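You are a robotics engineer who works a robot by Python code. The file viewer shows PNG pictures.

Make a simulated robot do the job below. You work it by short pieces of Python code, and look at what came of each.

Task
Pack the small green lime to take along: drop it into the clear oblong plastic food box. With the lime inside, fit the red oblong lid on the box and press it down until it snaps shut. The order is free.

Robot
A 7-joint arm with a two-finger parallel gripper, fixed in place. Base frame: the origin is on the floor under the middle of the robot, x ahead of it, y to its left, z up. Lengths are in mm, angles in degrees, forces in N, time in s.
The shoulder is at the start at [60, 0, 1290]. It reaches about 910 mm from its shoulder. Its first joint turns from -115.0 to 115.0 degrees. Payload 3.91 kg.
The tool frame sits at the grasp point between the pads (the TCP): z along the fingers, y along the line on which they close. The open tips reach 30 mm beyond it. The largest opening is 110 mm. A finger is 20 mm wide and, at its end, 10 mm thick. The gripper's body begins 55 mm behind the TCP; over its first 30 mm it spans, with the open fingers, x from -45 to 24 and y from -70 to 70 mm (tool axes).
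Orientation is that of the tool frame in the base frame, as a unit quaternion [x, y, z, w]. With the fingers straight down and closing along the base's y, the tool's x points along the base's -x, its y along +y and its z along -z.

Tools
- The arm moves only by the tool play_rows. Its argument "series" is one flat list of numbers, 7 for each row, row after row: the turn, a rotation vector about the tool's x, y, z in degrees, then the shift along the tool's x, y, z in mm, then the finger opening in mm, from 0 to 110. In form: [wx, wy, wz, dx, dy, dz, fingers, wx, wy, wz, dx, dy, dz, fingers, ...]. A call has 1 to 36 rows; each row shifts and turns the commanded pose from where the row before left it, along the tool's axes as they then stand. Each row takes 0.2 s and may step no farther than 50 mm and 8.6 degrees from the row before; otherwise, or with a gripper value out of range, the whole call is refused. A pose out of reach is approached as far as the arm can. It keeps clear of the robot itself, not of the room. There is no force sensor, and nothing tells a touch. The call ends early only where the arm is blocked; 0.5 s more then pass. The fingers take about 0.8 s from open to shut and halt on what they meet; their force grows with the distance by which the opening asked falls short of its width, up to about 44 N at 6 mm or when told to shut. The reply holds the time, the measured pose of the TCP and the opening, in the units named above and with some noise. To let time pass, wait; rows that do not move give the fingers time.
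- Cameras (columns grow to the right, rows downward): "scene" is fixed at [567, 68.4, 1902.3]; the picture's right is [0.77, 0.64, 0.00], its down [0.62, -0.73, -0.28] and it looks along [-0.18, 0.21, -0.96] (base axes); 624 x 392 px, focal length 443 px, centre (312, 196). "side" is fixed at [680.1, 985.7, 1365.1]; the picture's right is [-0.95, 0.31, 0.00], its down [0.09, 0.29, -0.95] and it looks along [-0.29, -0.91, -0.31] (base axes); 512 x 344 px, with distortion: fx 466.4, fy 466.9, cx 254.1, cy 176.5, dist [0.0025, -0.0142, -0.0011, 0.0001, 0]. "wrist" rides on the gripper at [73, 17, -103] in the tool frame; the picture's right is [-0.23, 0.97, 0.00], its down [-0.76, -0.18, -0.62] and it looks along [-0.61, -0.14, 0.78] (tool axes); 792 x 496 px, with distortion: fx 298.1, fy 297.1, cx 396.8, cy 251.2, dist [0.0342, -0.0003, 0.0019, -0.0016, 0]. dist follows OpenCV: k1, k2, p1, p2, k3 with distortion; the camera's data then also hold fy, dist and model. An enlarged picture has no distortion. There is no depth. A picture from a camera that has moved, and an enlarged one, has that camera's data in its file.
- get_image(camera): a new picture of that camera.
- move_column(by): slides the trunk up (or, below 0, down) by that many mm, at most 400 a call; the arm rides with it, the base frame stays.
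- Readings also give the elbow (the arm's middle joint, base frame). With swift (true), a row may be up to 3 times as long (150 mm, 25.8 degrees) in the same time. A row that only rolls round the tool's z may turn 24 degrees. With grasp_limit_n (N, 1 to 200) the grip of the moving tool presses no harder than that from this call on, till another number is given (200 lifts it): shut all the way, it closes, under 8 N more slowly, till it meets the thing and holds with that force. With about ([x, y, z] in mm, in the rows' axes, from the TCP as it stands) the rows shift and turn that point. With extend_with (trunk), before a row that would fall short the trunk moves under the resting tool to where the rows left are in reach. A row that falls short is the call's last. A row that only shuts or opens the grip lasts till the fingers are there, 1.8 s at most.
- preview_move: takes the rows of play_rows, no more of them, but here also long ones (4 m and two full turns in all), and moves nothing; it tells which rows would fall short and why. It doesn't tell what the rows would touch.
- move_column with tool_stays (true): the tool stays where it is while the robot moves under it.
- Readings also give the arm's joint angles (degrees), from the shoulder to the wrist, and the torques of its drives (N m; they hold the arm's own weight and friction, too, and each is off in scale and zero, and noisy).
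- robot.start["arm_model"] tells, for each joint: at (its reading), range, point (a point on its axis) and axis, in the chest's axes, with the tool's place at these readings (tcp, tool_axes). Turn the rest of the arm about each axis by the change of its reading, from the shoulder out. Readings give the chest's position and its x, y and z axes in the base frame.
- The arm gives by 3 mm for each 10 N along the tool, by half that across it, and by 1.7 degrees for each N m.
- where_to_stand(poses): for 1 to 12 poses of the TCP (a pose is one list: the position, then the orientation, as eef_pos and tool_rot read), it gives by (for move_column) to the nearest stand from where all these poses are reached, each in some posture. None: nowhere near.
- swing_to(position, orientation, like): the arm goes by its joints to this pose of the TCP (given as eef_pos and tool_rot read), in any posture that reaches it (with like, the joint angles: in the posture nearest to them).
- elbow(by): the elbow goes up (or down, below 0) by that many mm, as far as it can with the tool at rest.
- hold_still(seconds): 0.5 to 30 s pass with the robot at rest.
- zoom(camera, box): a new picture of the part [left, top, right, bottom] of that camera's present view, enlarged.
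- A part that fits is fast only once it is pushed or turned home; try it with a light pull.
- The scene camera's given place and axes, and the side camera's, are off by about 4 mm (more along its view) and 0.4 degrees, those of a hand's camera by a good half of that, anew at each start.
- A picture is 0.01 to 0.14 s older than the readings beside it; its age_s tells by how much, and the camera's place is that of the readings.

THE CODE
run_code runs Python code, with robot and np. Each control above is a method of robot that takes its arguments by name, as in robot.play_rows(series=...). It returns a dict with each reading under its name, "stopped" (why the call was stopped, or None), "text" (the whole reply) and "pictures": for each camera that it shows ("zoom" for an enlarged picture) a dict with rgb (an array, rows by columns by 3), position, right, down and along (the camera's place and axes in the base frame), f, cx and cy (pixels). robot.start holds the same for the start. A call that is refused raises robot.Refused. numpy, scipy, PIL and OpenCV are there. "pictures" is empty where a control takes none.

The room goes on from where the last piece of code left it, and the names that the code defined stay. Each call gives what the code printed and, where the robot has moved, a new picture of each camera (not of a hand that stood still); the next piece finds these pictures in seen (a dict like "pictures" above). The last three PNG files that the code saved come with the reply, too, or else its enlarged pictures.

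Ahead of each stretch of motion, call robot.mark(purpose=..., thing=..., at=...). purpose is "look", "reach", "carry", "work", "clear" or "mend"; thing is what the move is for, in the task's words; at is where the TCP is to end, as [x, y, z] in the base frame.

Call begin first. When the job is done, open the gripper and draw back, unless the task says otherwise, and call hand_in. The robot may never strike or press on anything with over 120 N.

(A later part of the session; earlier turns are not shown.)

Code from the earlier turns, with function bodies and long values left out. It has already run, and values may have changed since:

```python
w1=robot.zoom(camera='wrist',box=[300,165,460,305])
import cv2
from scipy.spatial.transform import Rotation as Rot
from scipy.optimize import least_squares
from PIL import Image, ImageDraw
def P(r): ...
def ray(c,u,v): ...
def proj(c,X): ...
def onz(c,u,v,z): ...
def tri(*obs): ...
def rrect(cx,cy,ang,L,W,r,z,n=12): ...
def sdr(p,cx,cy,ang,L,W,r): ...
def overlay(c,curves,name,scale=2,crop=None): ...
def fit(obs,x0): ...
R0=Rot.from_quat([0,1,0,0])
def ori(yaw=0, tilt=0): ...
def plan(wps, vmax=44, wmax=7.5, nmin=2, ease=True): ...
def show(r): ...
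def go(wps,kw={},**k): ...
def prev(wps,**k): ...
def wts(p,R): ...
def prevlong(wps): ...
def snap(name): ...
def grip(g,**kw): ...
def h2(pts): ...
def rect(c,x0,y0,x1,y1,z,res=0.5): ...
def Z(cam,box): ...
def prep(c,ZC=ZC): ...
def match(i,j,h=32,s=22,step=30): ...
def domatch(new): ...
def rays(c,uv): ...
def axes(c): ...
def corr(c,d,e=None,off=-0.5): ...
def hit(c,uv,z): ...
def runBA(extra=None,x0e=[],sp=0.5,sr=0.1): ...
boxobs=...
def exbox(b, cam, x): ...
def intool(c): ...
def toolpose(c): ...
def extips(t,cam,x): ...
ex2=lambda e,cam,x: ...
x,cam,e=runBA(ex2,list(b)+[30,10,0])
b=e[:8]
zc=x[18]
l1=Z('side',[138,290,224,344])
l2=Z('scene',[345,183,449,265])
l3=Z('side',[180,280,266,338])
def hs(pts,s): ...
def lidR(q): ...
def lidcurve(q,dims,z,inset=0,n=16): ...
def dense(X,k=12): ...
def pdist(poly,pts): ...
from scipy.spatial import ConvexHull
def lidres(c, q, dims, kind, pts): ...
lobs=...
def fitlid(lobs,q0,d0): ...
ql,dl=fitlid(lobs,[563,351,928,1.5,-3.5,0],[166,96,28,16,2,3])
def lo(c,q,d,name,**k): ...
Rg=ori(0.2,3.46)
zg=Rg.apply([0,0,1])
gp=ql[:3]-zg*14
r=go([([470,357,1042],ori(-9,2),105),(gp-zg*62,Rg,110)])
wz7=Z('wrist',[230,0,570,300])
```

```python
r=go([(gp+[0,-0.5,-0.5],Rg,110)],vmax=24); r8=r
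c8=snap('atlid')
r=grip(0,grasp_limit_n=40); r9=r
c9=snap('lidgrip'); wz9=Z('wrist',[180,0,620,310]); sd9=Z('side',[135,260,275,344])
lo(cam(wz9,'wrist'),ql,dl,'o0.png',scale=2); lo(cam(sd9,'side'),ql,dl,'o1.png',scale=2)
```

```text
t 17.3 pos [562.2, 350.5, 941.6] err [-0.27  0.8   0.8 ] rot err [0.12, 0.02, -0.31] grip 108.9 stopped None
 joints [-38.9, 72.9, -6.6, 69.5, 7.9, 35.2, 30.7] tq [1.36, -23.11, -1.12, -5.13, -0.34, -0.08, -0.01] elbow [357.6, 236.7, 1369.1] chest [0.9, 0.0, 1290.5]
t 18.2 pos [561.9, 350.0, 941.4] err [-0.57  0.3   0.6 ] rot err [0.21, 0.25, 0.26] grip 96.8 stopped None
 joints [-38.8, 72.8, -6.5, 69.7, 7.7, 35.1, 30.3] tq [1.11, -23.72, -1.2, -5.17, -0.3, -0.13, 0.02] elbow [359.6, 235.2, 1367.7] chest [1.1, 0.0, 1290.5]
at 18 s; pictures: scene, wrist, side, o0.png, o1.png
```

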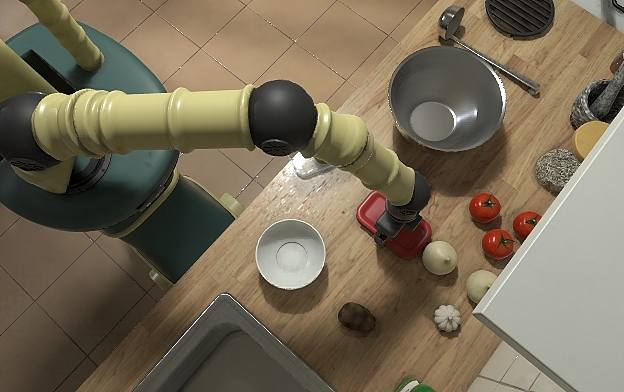

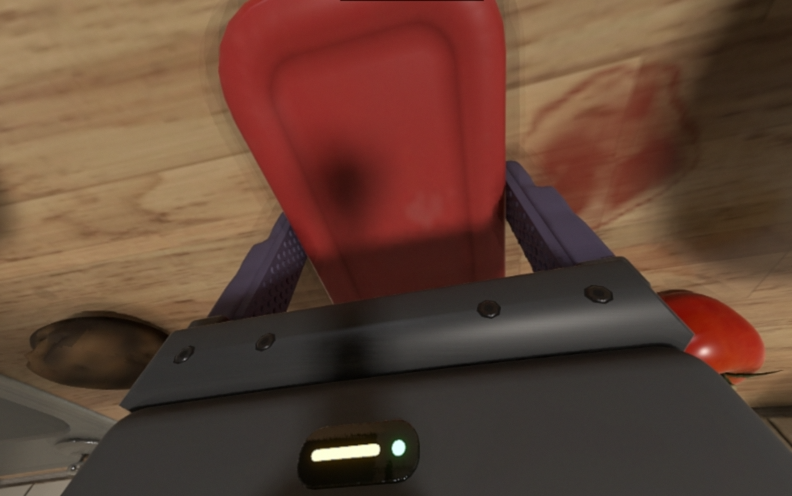

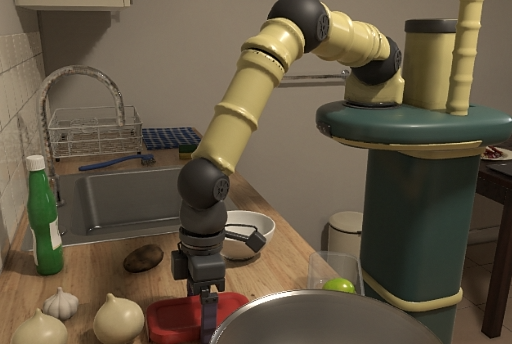

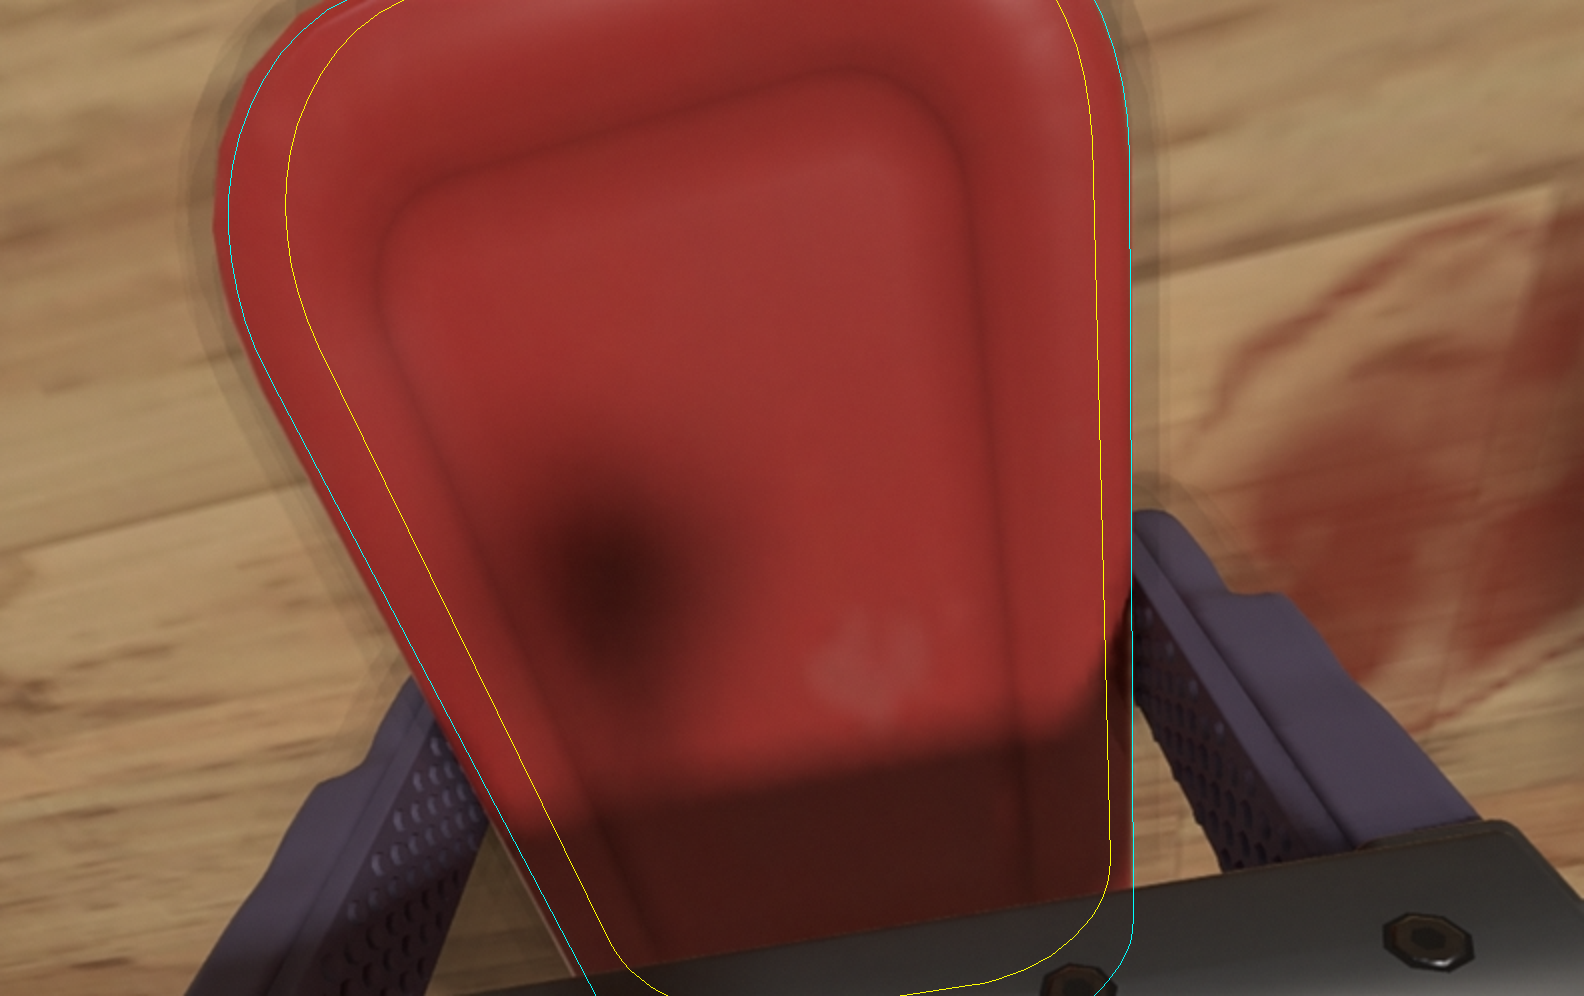

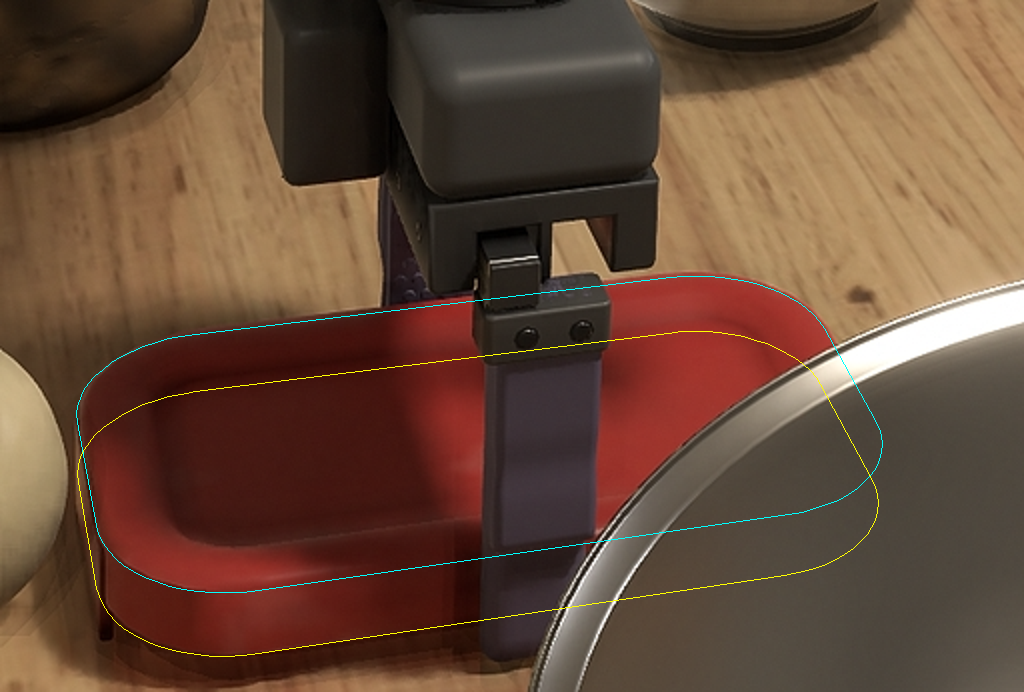

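```python
Rp=ori(63.2,0); bc=np.array([336.5,366.9])
robot.mark(purpose='carry',thing='red oblong lid',at=[336.5,366.9,983.])
wps=[(gp+[-7,0,22],Rg,0),([535,351,1012],ori(5,3.2),0),([440,359,1036],ori(35,1.5),0),([*bc,1022],Rp,0)]
rows,_,Pp=plan(wps,vmax=38); print(Pp)
r=go(wps,vmax=38); r10=r
c10=snap('hover'); wz10=Z('wrist',[180,0,620,310]); sd10=Z('side',[285,215,395,310]); sc10=Z('scene',[270,100,374,190])
overlay(wz10,[],'o0.png',scale=2); overlay(sd10,[],'o1.png',scale=3); overlay(sc10,[],'o2.png',scale=2)
```

```text
[[ 562.47  349.7   940.8 ]
 [ 557.41  350.09  957.6 ]
 [ 545.08  350.61  994.61]
 [ 529.58  351.29 1015.31]
 [ 510.21  352.73 1024.13]
 [ 488.03  354.71 1030.61]
 [ 464.34  356.89 1034.6 ]
 [ 440.47  358.96 1036.  ]
 [ 416.49  360.86 1035.35]
 [ 391.58  362.79 1033.15]
 [ 365.8   364.73 1029.07]
 [ 345.92  366.21 1024.56]
 [ 336.5   366.9  1022.  ]]
t 21.2 pos [337.0, 366.7, 1023.9] err [ 0.5 -0.2  1.9] rot err [0.02, -0.26, 0.14] grip 96.8 stopped None
 joints [-49.0, 50.1, 5.3, 111.0, -12.4, 19.3, 0.8] tq [1.53, -18.95, 0.94, -3.97, -0.24, 0.06, 0.06] elbow [268.4, 245.7, 1509.7] chest [1.0, 0.1, 1290.5]
at 21 s; pictures: scene, wrist, side, o0.png, o1.png, o2.png
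```

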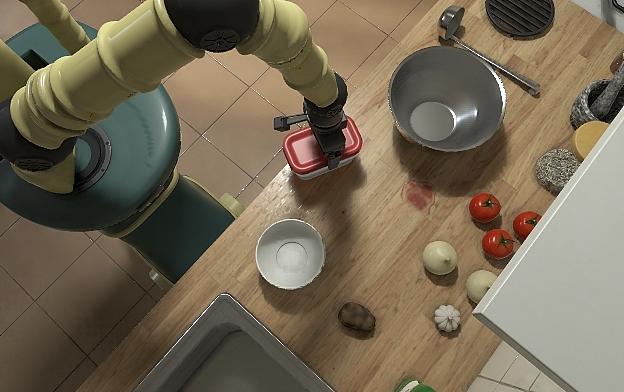

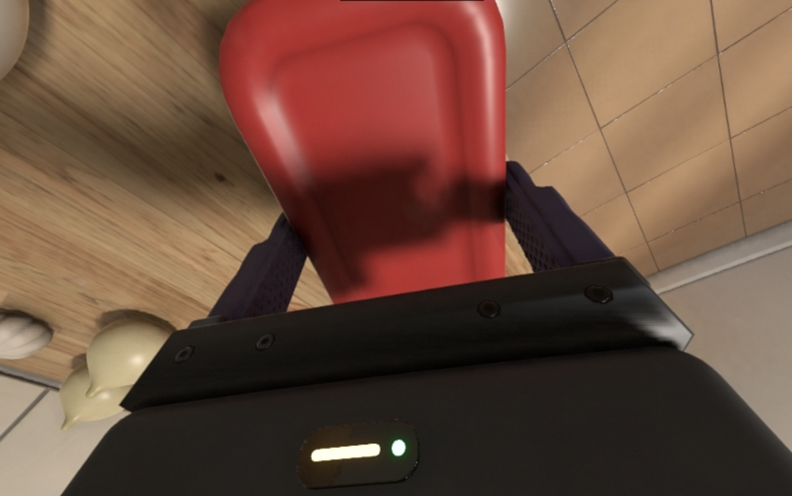

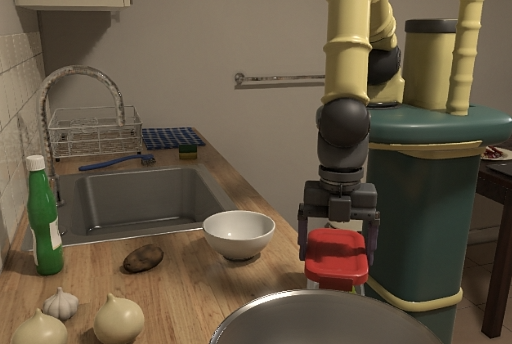

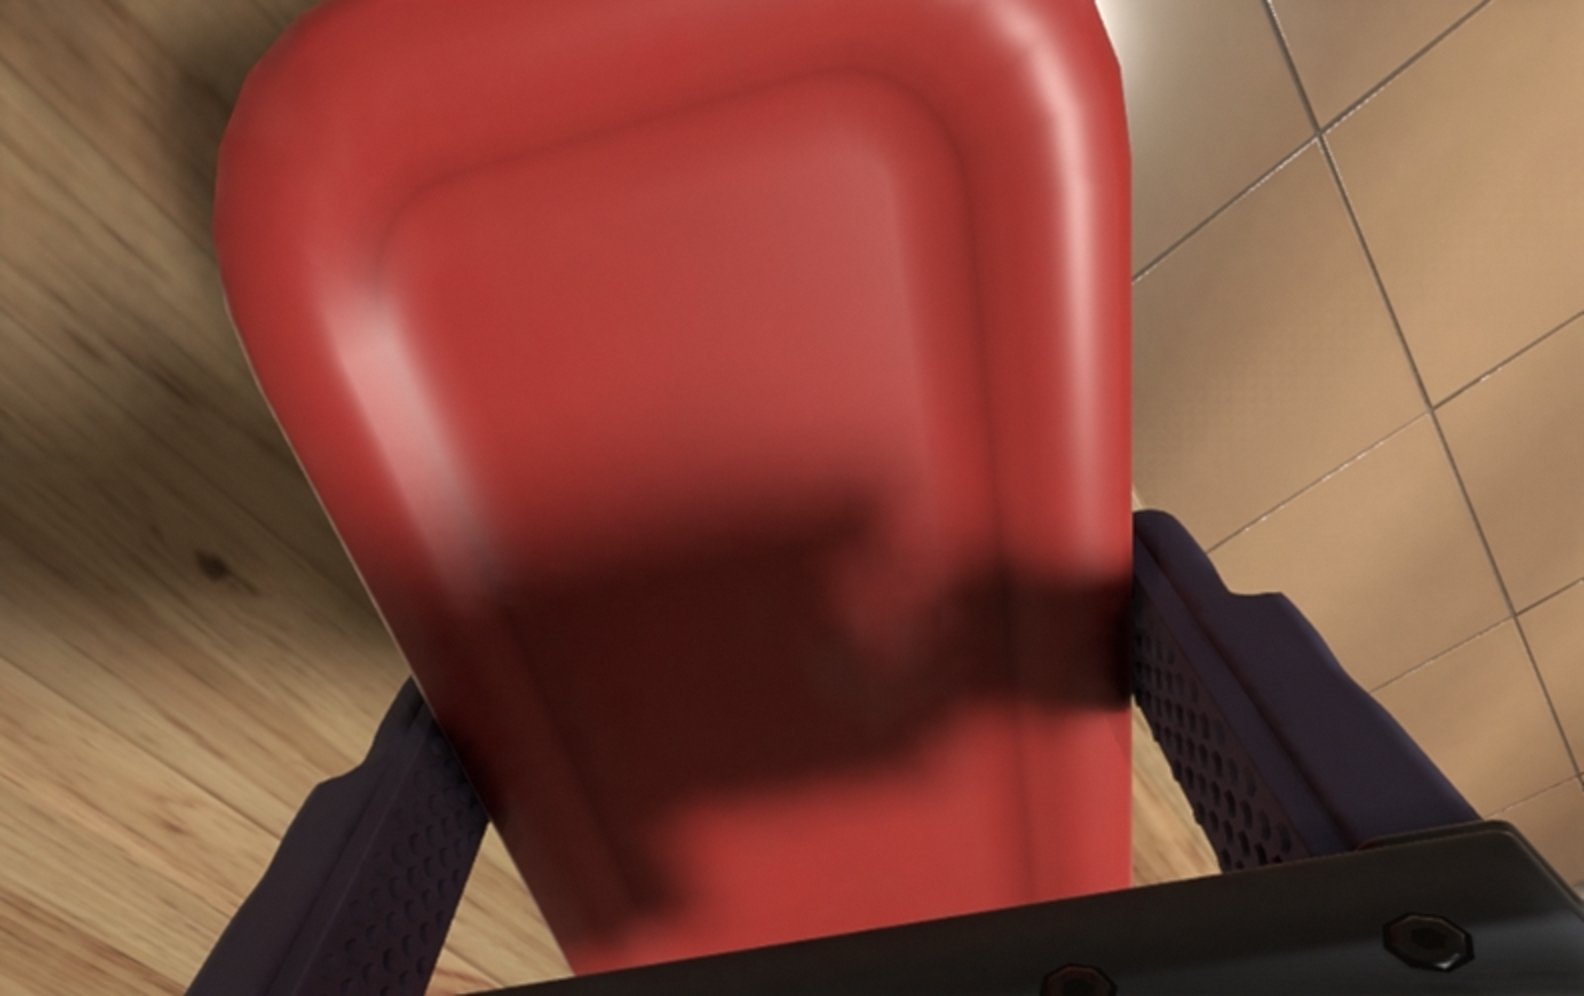

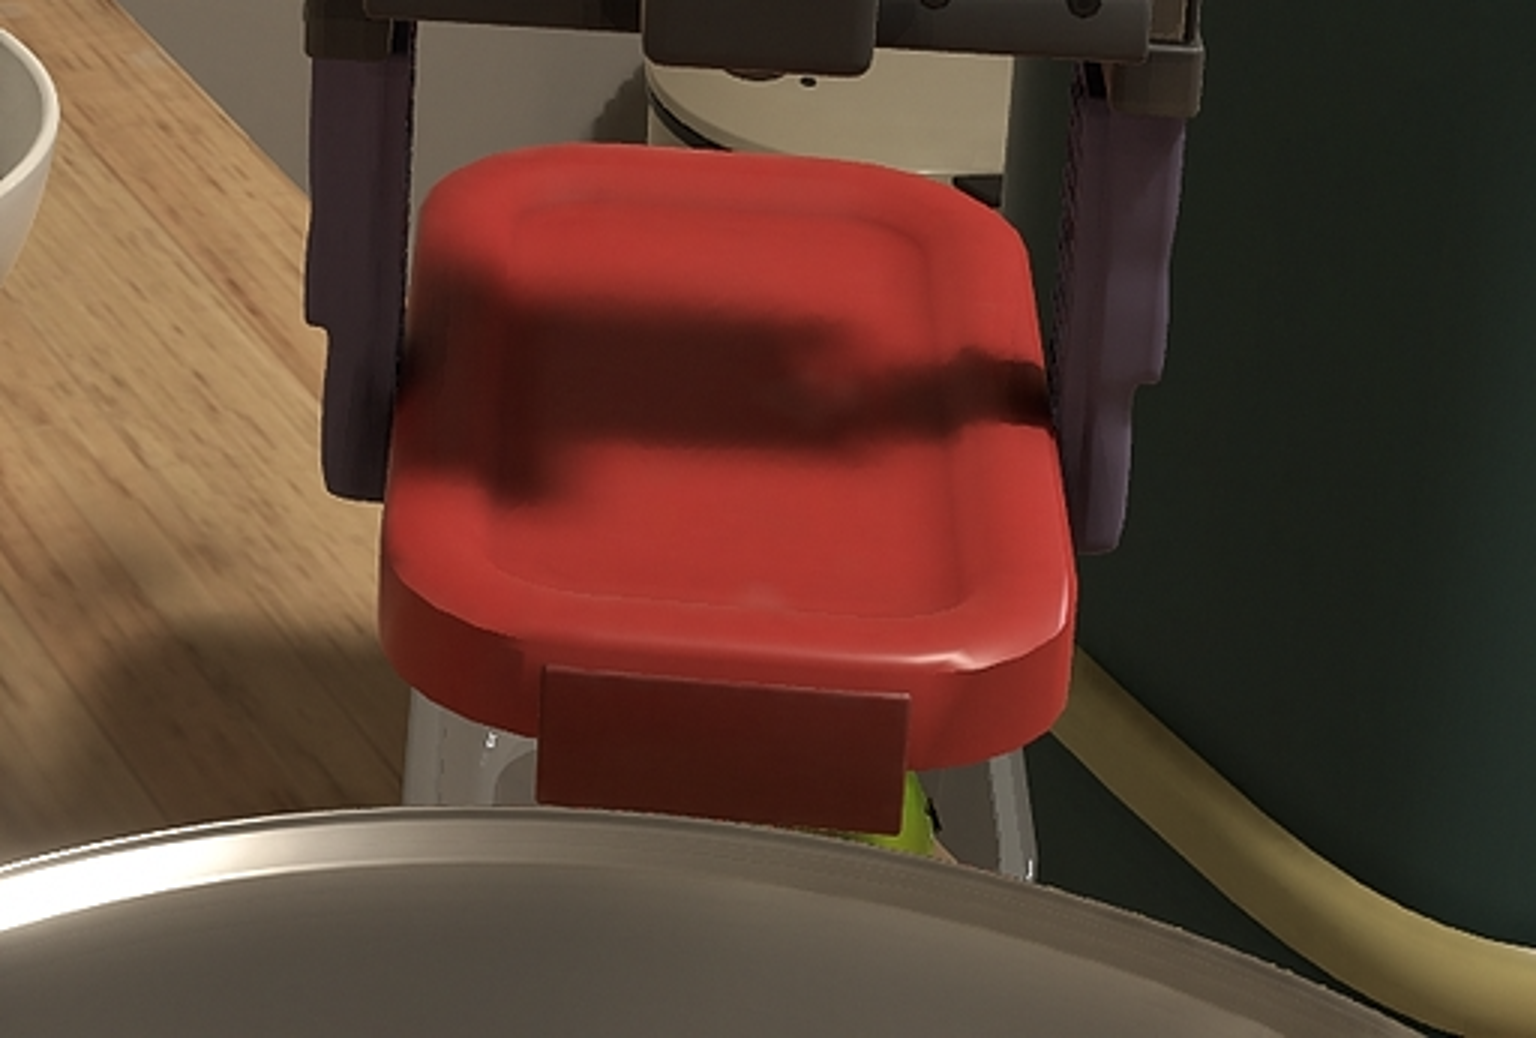

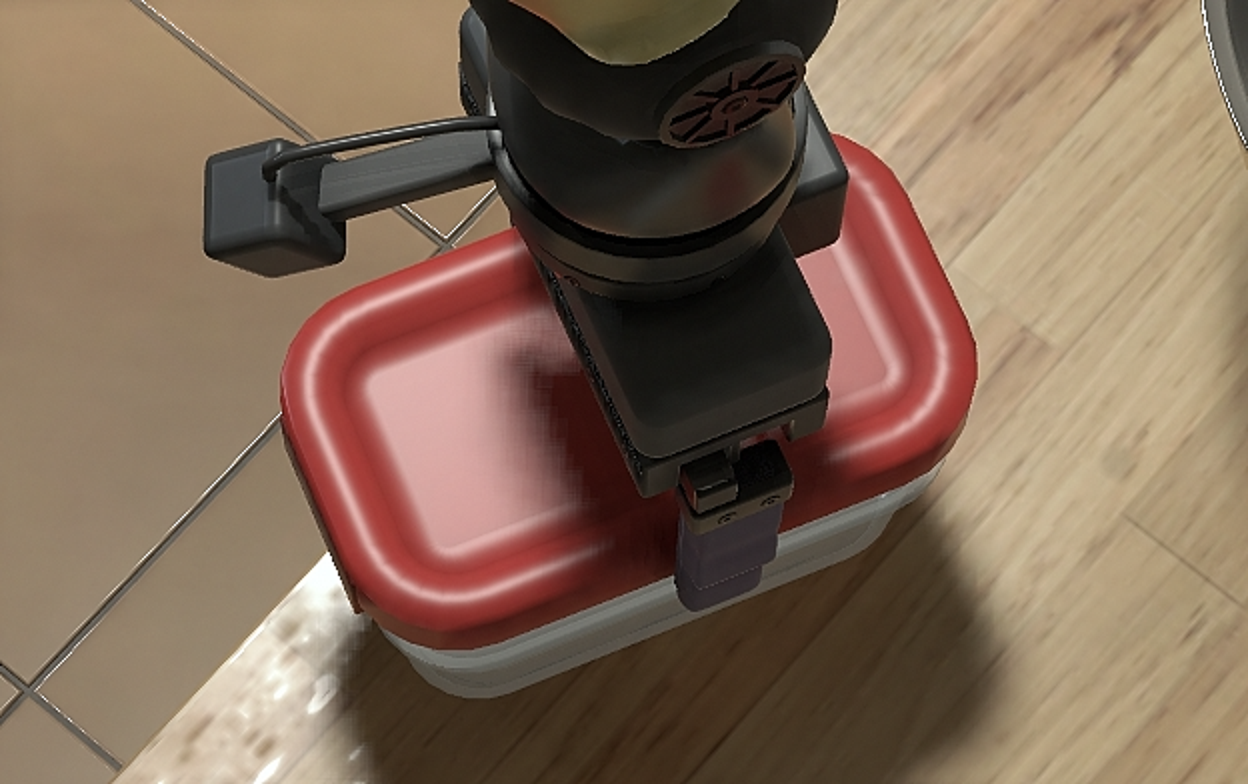

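```python
wsil=hs([(320,2),(295,22),(250,73),(220,150),(214,225),(230,315),(275,412),(340,535),(400,650),(500,838),(570,968),(1100,10),(1120,75),(1131,155),(1132,300),(1133,480),(1132,750),(1131,880)],2)
hobs=[((wz10,'wrist'),'sil',wsil),
((sd10,'side'),'sil',hs([(422,210),(445,178),(490,155),(550,144),(620,143),(750,151),(860,160),(930,178),(990,207),(1022,240),(1036,310),(1070,545),(1077,600),(1070,690),(413,275),(384,520),(380,620)],3)),
((sd10,'side'),'top',hs([(398,575),(430,603),(480,628),(520,638),(960,671),(1010,660),(1050,638)],3)),
((sd10,'side'),'bot',hs([(392,672),(430,703),(480,726),(530,737),(920,769),(970,764),(1020,748),(1055,724)],3)),
((sc10,'scene'),'sil',hs([(283,372),(295,335),(322,305),(350,291),(500,232),(845,136),(880,157),(905,190),(940,265),(972,340),(977,380),(970,415),(950,450),(920,476),(800,524),(660,583),(510,641),(470,650),(425,646),(385,628)],2))]
def fitpose(obs,q0,d):
    def res(y): return np.concatenate([lidres(cam(*v),y,d,k,p) for v,k,p in obs])
    s=least_squares(res,q0,loss='soft_l1',f_scale=.5); print(s.x,'rms',np.std(s.fun)); return s.x
q0=np.array([337,367,1009,63.2,0,0.])
qa=fitpose(hobs,q0,dl); qb=fitpose(hobs[1:],q0,dl); qw=fitpose(hobs[:1],q0,dl)
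qh,dh=fitlid(hobs,qa,dl)
for nm,c in (('lidgrip',c9),('hover',c10)):
    p_,R_=toolpose(c); print(nm,'tool',p_,(R_*R0.inv()).as_euler('ZYX',degrees=True))
p_,R_=toolpose(c9); print('lid in tool at grasp',R_.inv().apply(ql[:3]-p_))
print('box',b)
rimc=rrect(b[0],b[1],b[2],b[3]+2*b[7],b[4]+2*b[7],b[5]+b[7],b[6])
for k,(c,g,s_) in enumerate(((sd10,'side',3),(sc10,'scene',2))):
    overlay(cam(c,g),[(lidcurve(qa,dl,0),'cyan'),(lidcurve(qa,dl,-dl[3]),'yellow'),(rimc,'lime')],f'o{k}.png',scale=s_)
```

```text
[ 336.03  365.8  1009.93   62.94   -0.36    0.14] rms 0.48642247864870275
[ 335.84  365.26 1009.71   63.     -0.29    0.13] rms 0.37507662927770885
[ 337.04  366.19 1011.33   62.73   -0.26    2.58] rms 0.08751125297717795
[ 335.96  365.6  1009.39   62.96   -0.61    0.07] [168.16  97.33  28.84  15.04   3.57   2.73] rms 0.2563442875385018
lidgrip tool [562.86 349.4  941.17] [ 0.41 -3.27  0.18]
hover tool [ 336.63  366.97 1022.16] [63.25 -0.04 -0.03]
lid in tool at grasp [ 0.33  0.76 13.86]
box [336.5  366.88  63.22 155.75  84.34  22.26 965.34   3.04]
at 21 s; pictures: o0.png, o1.png
```

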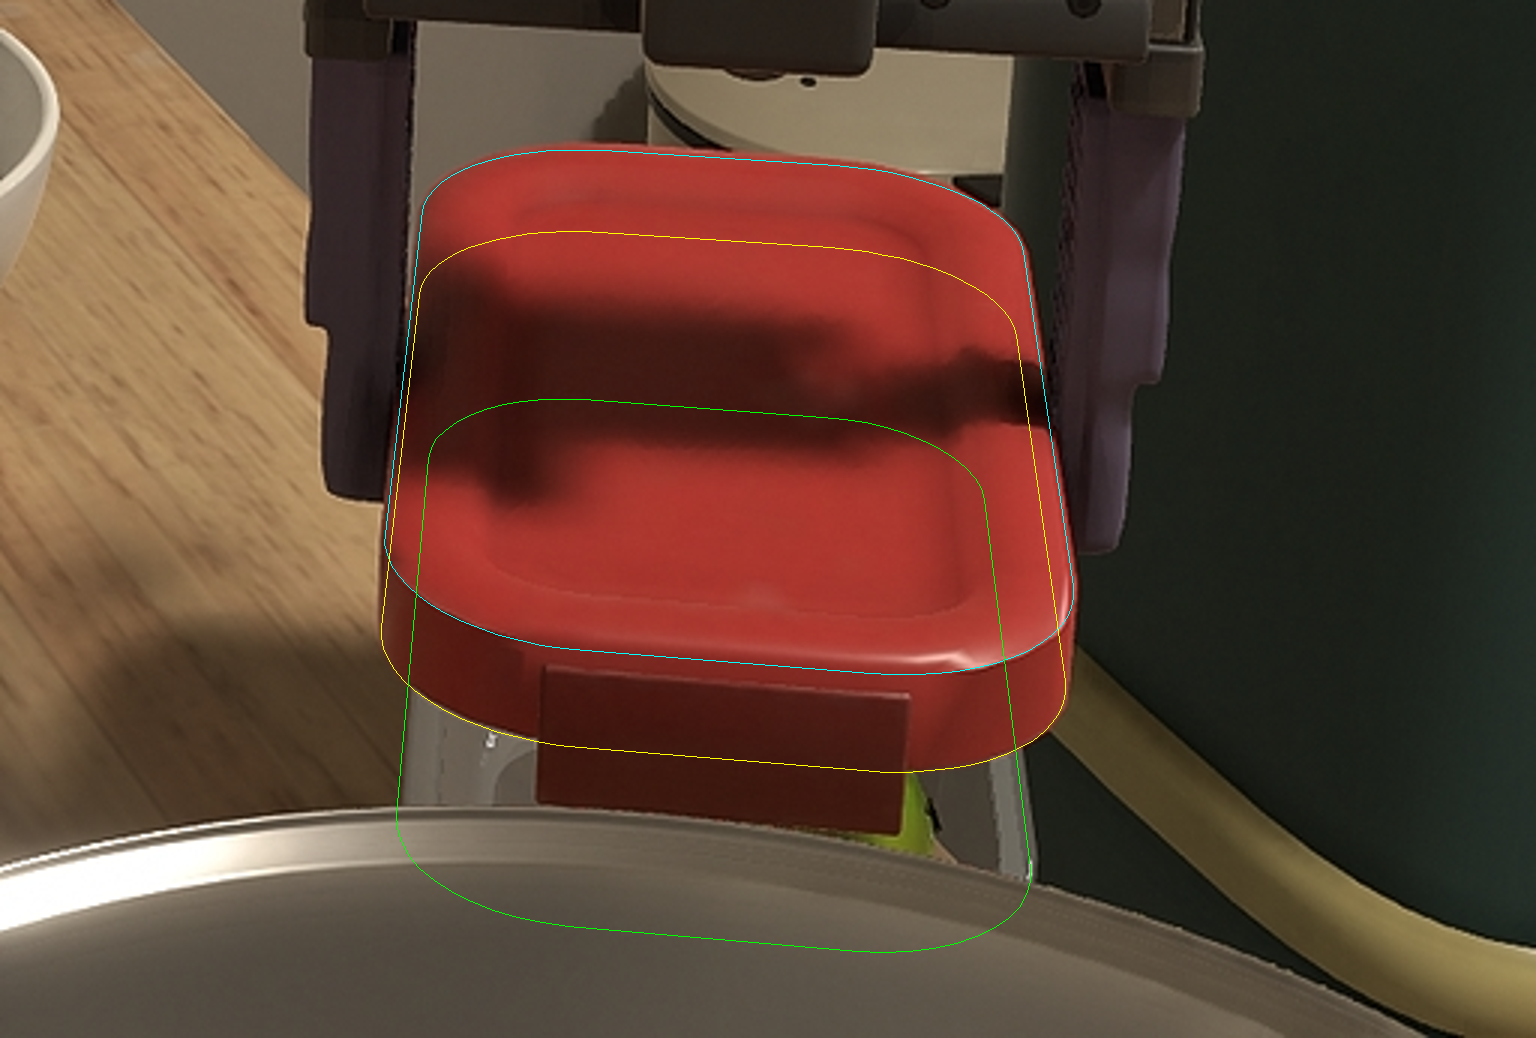

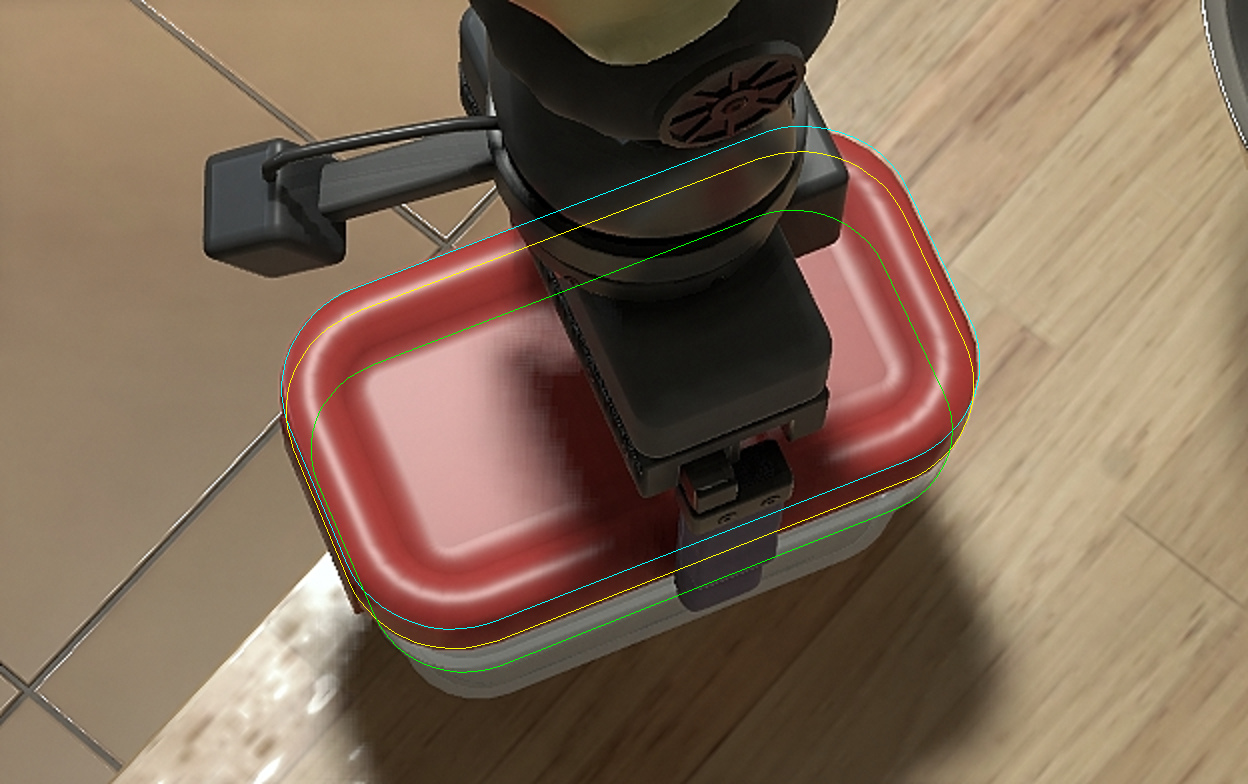

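```python
allbox=boxobs
boxobs=allbox[3:]
s=least_squares(lambda y:exbox(np.r_[y[:3],b[3:]],cam,x),b[:3]); print('box by fixed cameras',s.x)
boxobs=allbox
dxy=0.5*((s.x[:2]-qb[:2])+(b[:2]-qa[:2])); print(dxy)
tp=bc+dxy; Rp2=ori(63.45,-0.3)
robot.mark(purpose='carry',thing='red oblong lid',at=[float(tp[0]),float(tp[1]),984.])
r=go([([*tp,1008],Rp2,0),([*tp,984],Rp2,0)],vmax=8); r11=r
c11=snap('seat'); wz11=Z('wrist',[180,0,620,310]); sd11=Z('side',[285,215,395,310]); sc11=Z('scene',[270,100,374,190])
p_,R_=toolpose(c11); print(p_)
qe=np.r_[b[0],b[1],p_[2]-13.5,63.2,0,0]
for k,(c,g,s_) in enumerate(((sd11,'side',3),(sc11,'scene',2))):
    overlay(cam(c,g),[(lidcurve(qe,dl,0),'cyan'),(lidcurve(qe,dl,-dl[3]),'yellow')],f'o{k}.png',scale=s_)
```

```text
box by fixed cameras [336.6  366.95  63.23]
[0.61 1.38]
t 22.5 pos [336.8, 368.1, 994.5] err [-0.31 -0.18 10.5 ] rot err [0.98, 1.11, 0.3] grip 96.8 stopped None
 joints [-47.7, 54.4, 6.3, 109.0, -12.6, 17.4, -0.2] tq [0.12, -7.97, 0.13, -1.54, -0.4, -0.46, 0.0] elbow [284.2, 254.1, 1484.9] chest [0.1, -1.6, 1290.0]
[339.   367.47 993.97]
at 23 s; pictures: scene, wrist, side, o0.png, o1.png
```

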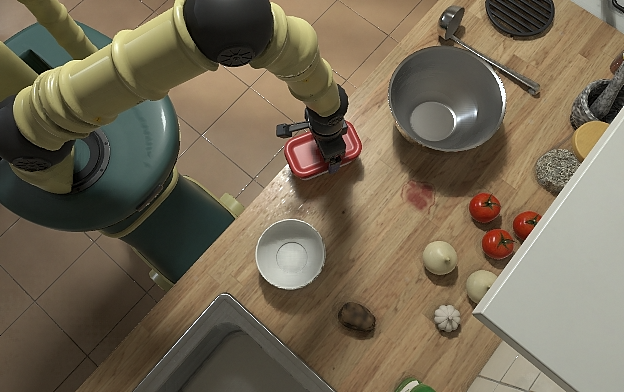

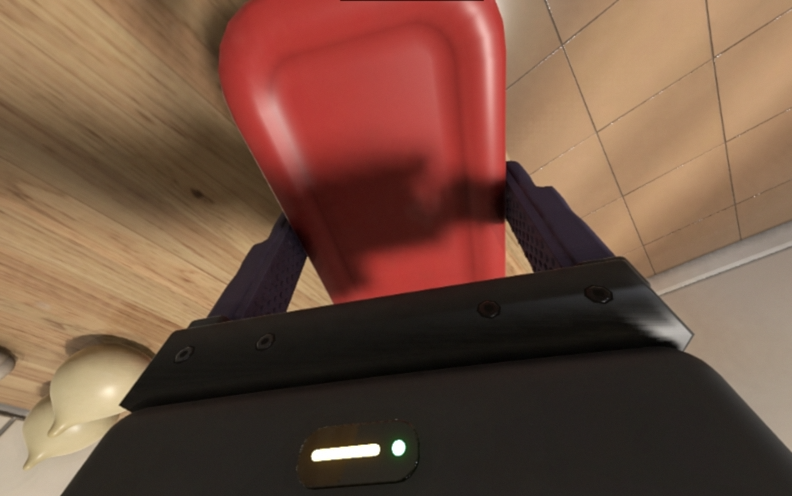

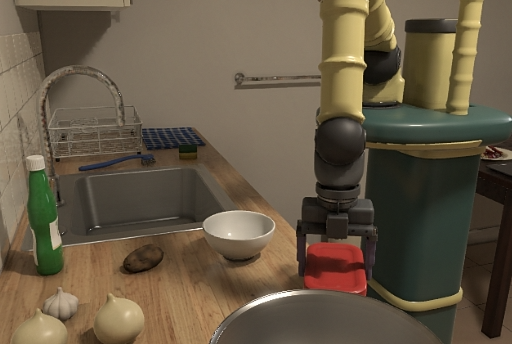

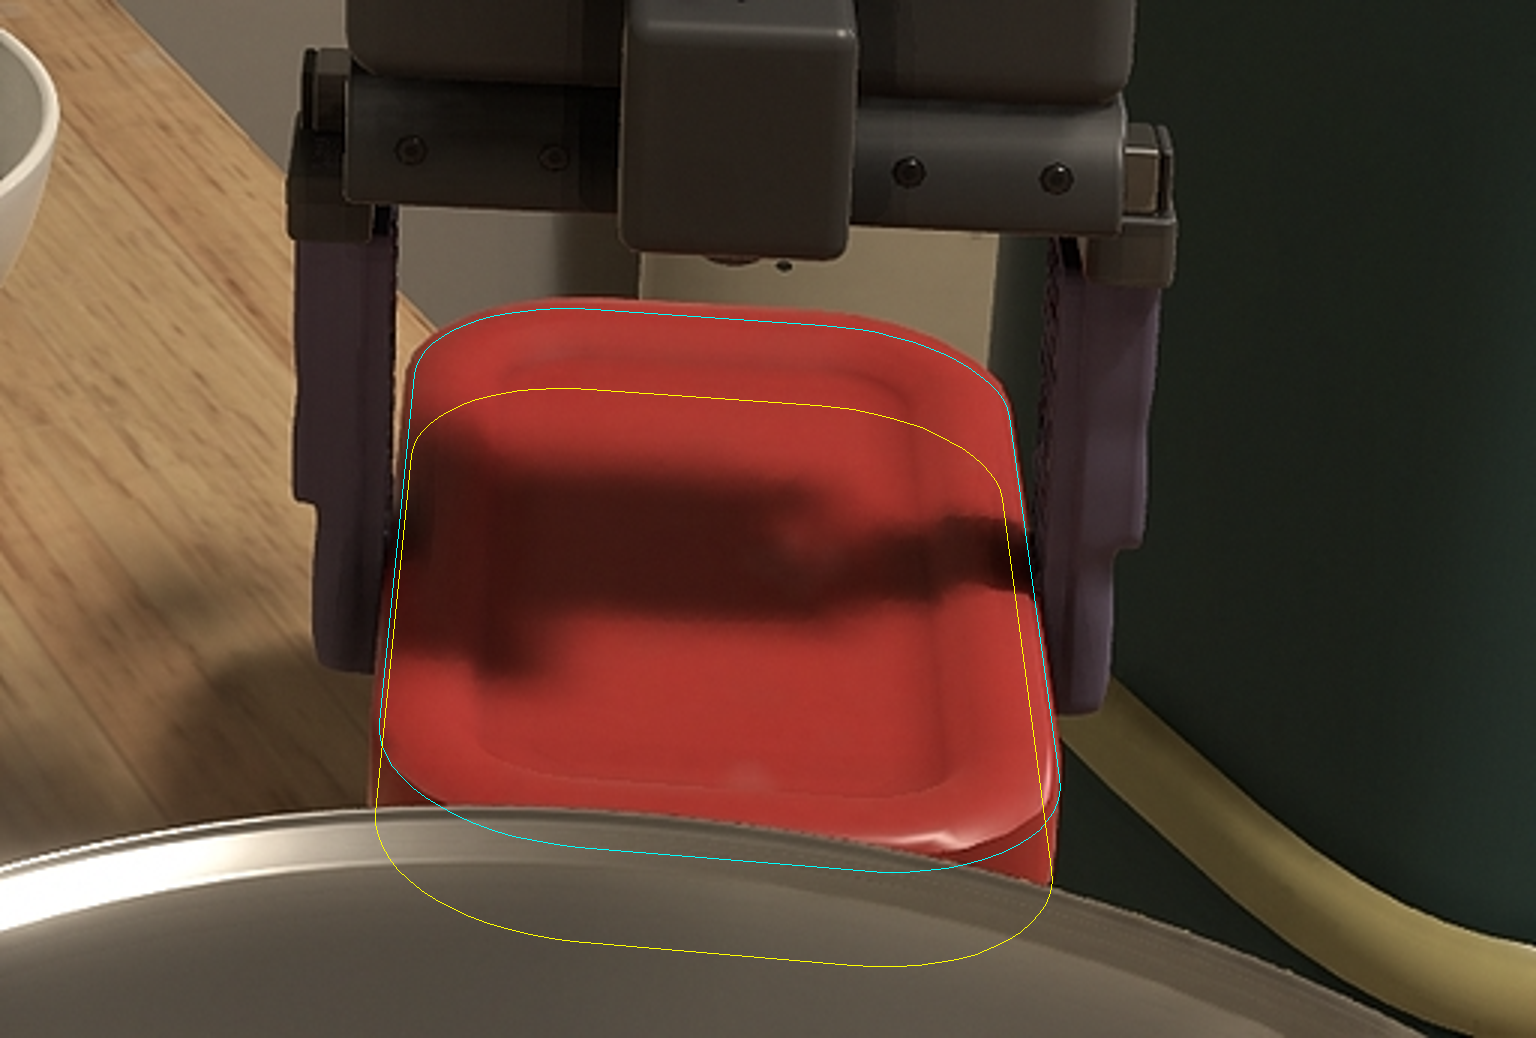

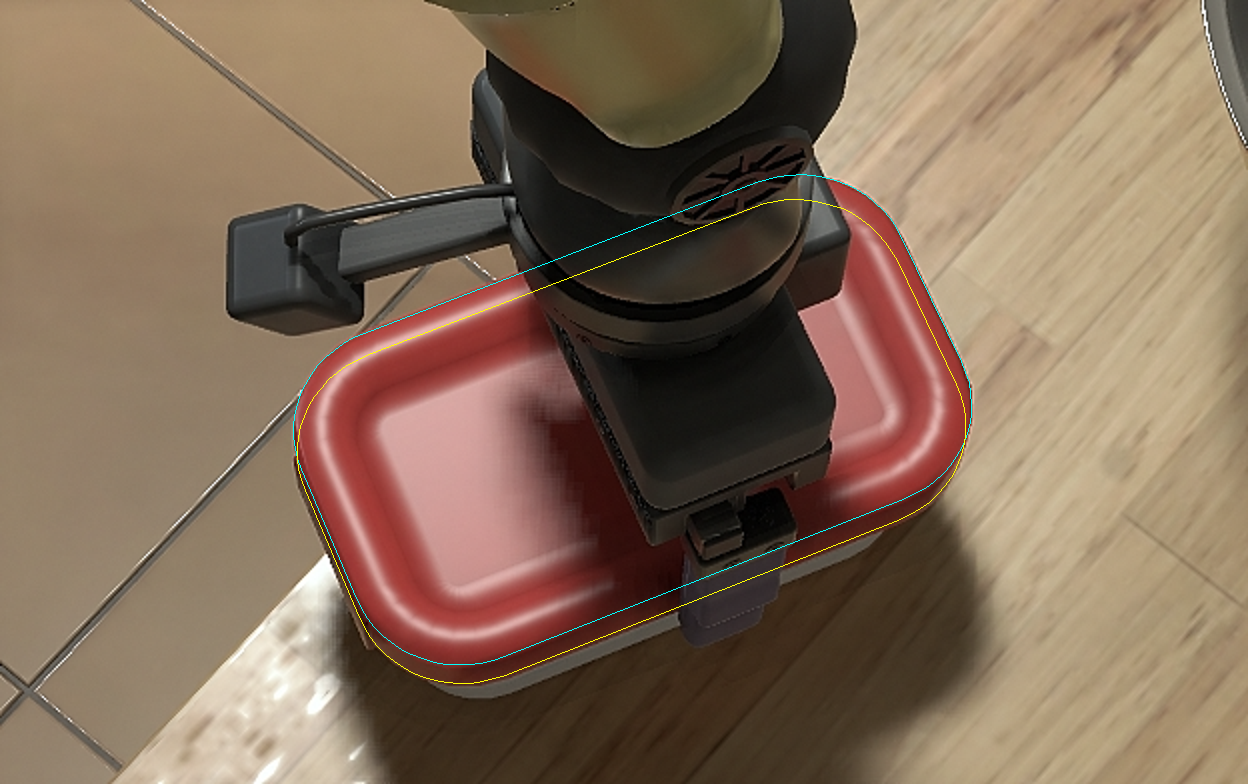

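```python
def redmask(c):
    im=cv2.GaussianBlur(c['rgb'].astype(np.float32),(0,0),0.6); return (im[...,0]-1.0*im[...,1])/(im[...,0]+im[...,1]+8)
def refine(c,pts,q,d,w=5):
    # move rough outline points to the strongest redness step along the outline's normal
    cc=cam(*c); uv=proj(cc,np.vstack([lidcurve(q,d,0),lidcurve(q,d,-d[3])])); uv=uv[ConvexHull(uv).vertices]; m=redmask(c[0]); out=[]
    from scipy.ndimage import map_coordinates
    for p in pts:
        p=np.array(p,float); d0=pdist(uv,[p,p+[.01,0],p+[0,.01]]); n=np.array([d0[1]-d0[0],d0[2]-d0[0]]); n/=np.linalg.norm(n)
        t=np.arange(-w,w,.1); v=map_coordinates(m,[p[1]+t*n[1],p[0]+t*n[0]],order=3); g=-np.gradient(v); out.append(p+n*t[g.argmax()])
    return out
ss=hs([(410,365),(435,332),(490,307),(570,297),(720,303),(850,312),(920,329),(975,360),(1006,392),(1020,470),(1045,650),(1060,770),(1054,860),(400,460),(374,700),(368,790)],3)
cs_=hs([(296,420),(308,380),(335,348),(362,335),(500,283),(845,183),(880,205),(903,238),(935,310),(965,378),(971,410),(964,450),(945,484),(915,511),(800,555),(660,612),(510,672),(470,682),(425,677),(385,655)],2)
q1=np.array([337,367,981,63.2,0,0.])
o11=[((sd11,'side'),'sil',refine((sd11,'side'),ss,q1,dh,3)),((sd11,'side'),'top',hs([(392,765),(420,792),(960,848),(1005,834),(1040,808)],3)),((sc11,'scene'),'sil',refine((sc11,'scene'),cs_,q1,dh,3))]
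q11=fitpose(o11,q1,dh)
print('hover again'); fitpose([(v,k,refine(v,p,qh,dh,3) if k=='sil' else p) for v,k,p in hobs[1:]],qh,dh)
u=np.array([np.sin(np.radians(63.2)),-np.cos(np.radians(63.2))]); l=np.array([-u[1],u[0]])
print('offset across (+x side), along',(q11[:2]-b[:2])@u,(q11[:2]-b[:2])@l)
overlay(cam(sd11,'side'),[(lidcurve(q11,dh,0),'cyan'),(lidcurve(q11,dh,-dh[3]),'yellow'),(rimc,'lime')],'o0.png',scale=3)
A=np.vstack([sc10['rgb'][250:370,160:480],sc11['rgb'][250:370,160:480]]); Image.fromarray(A).resize((1280,960),Image.BICUBIC).save('o1.png')
bz=Z('side',[290,235,376,300]); overlay(cam(bz,'side'),[(rimc,'lime')],'o2.png',scale=3)
```

```text
[336.8  366.35 981.5   63.34  -0.43   1.13] rms 0.4642081034403863
hover again
[ 335.59  365.38 1009.26   62.9    -0.55    0.12] rms 0.33033492455522556
offset across (+x side), along 0.5120208848685476 -0.33432657834788704
at 23 s; pictures: o0.png, o1.png, o2.png
```

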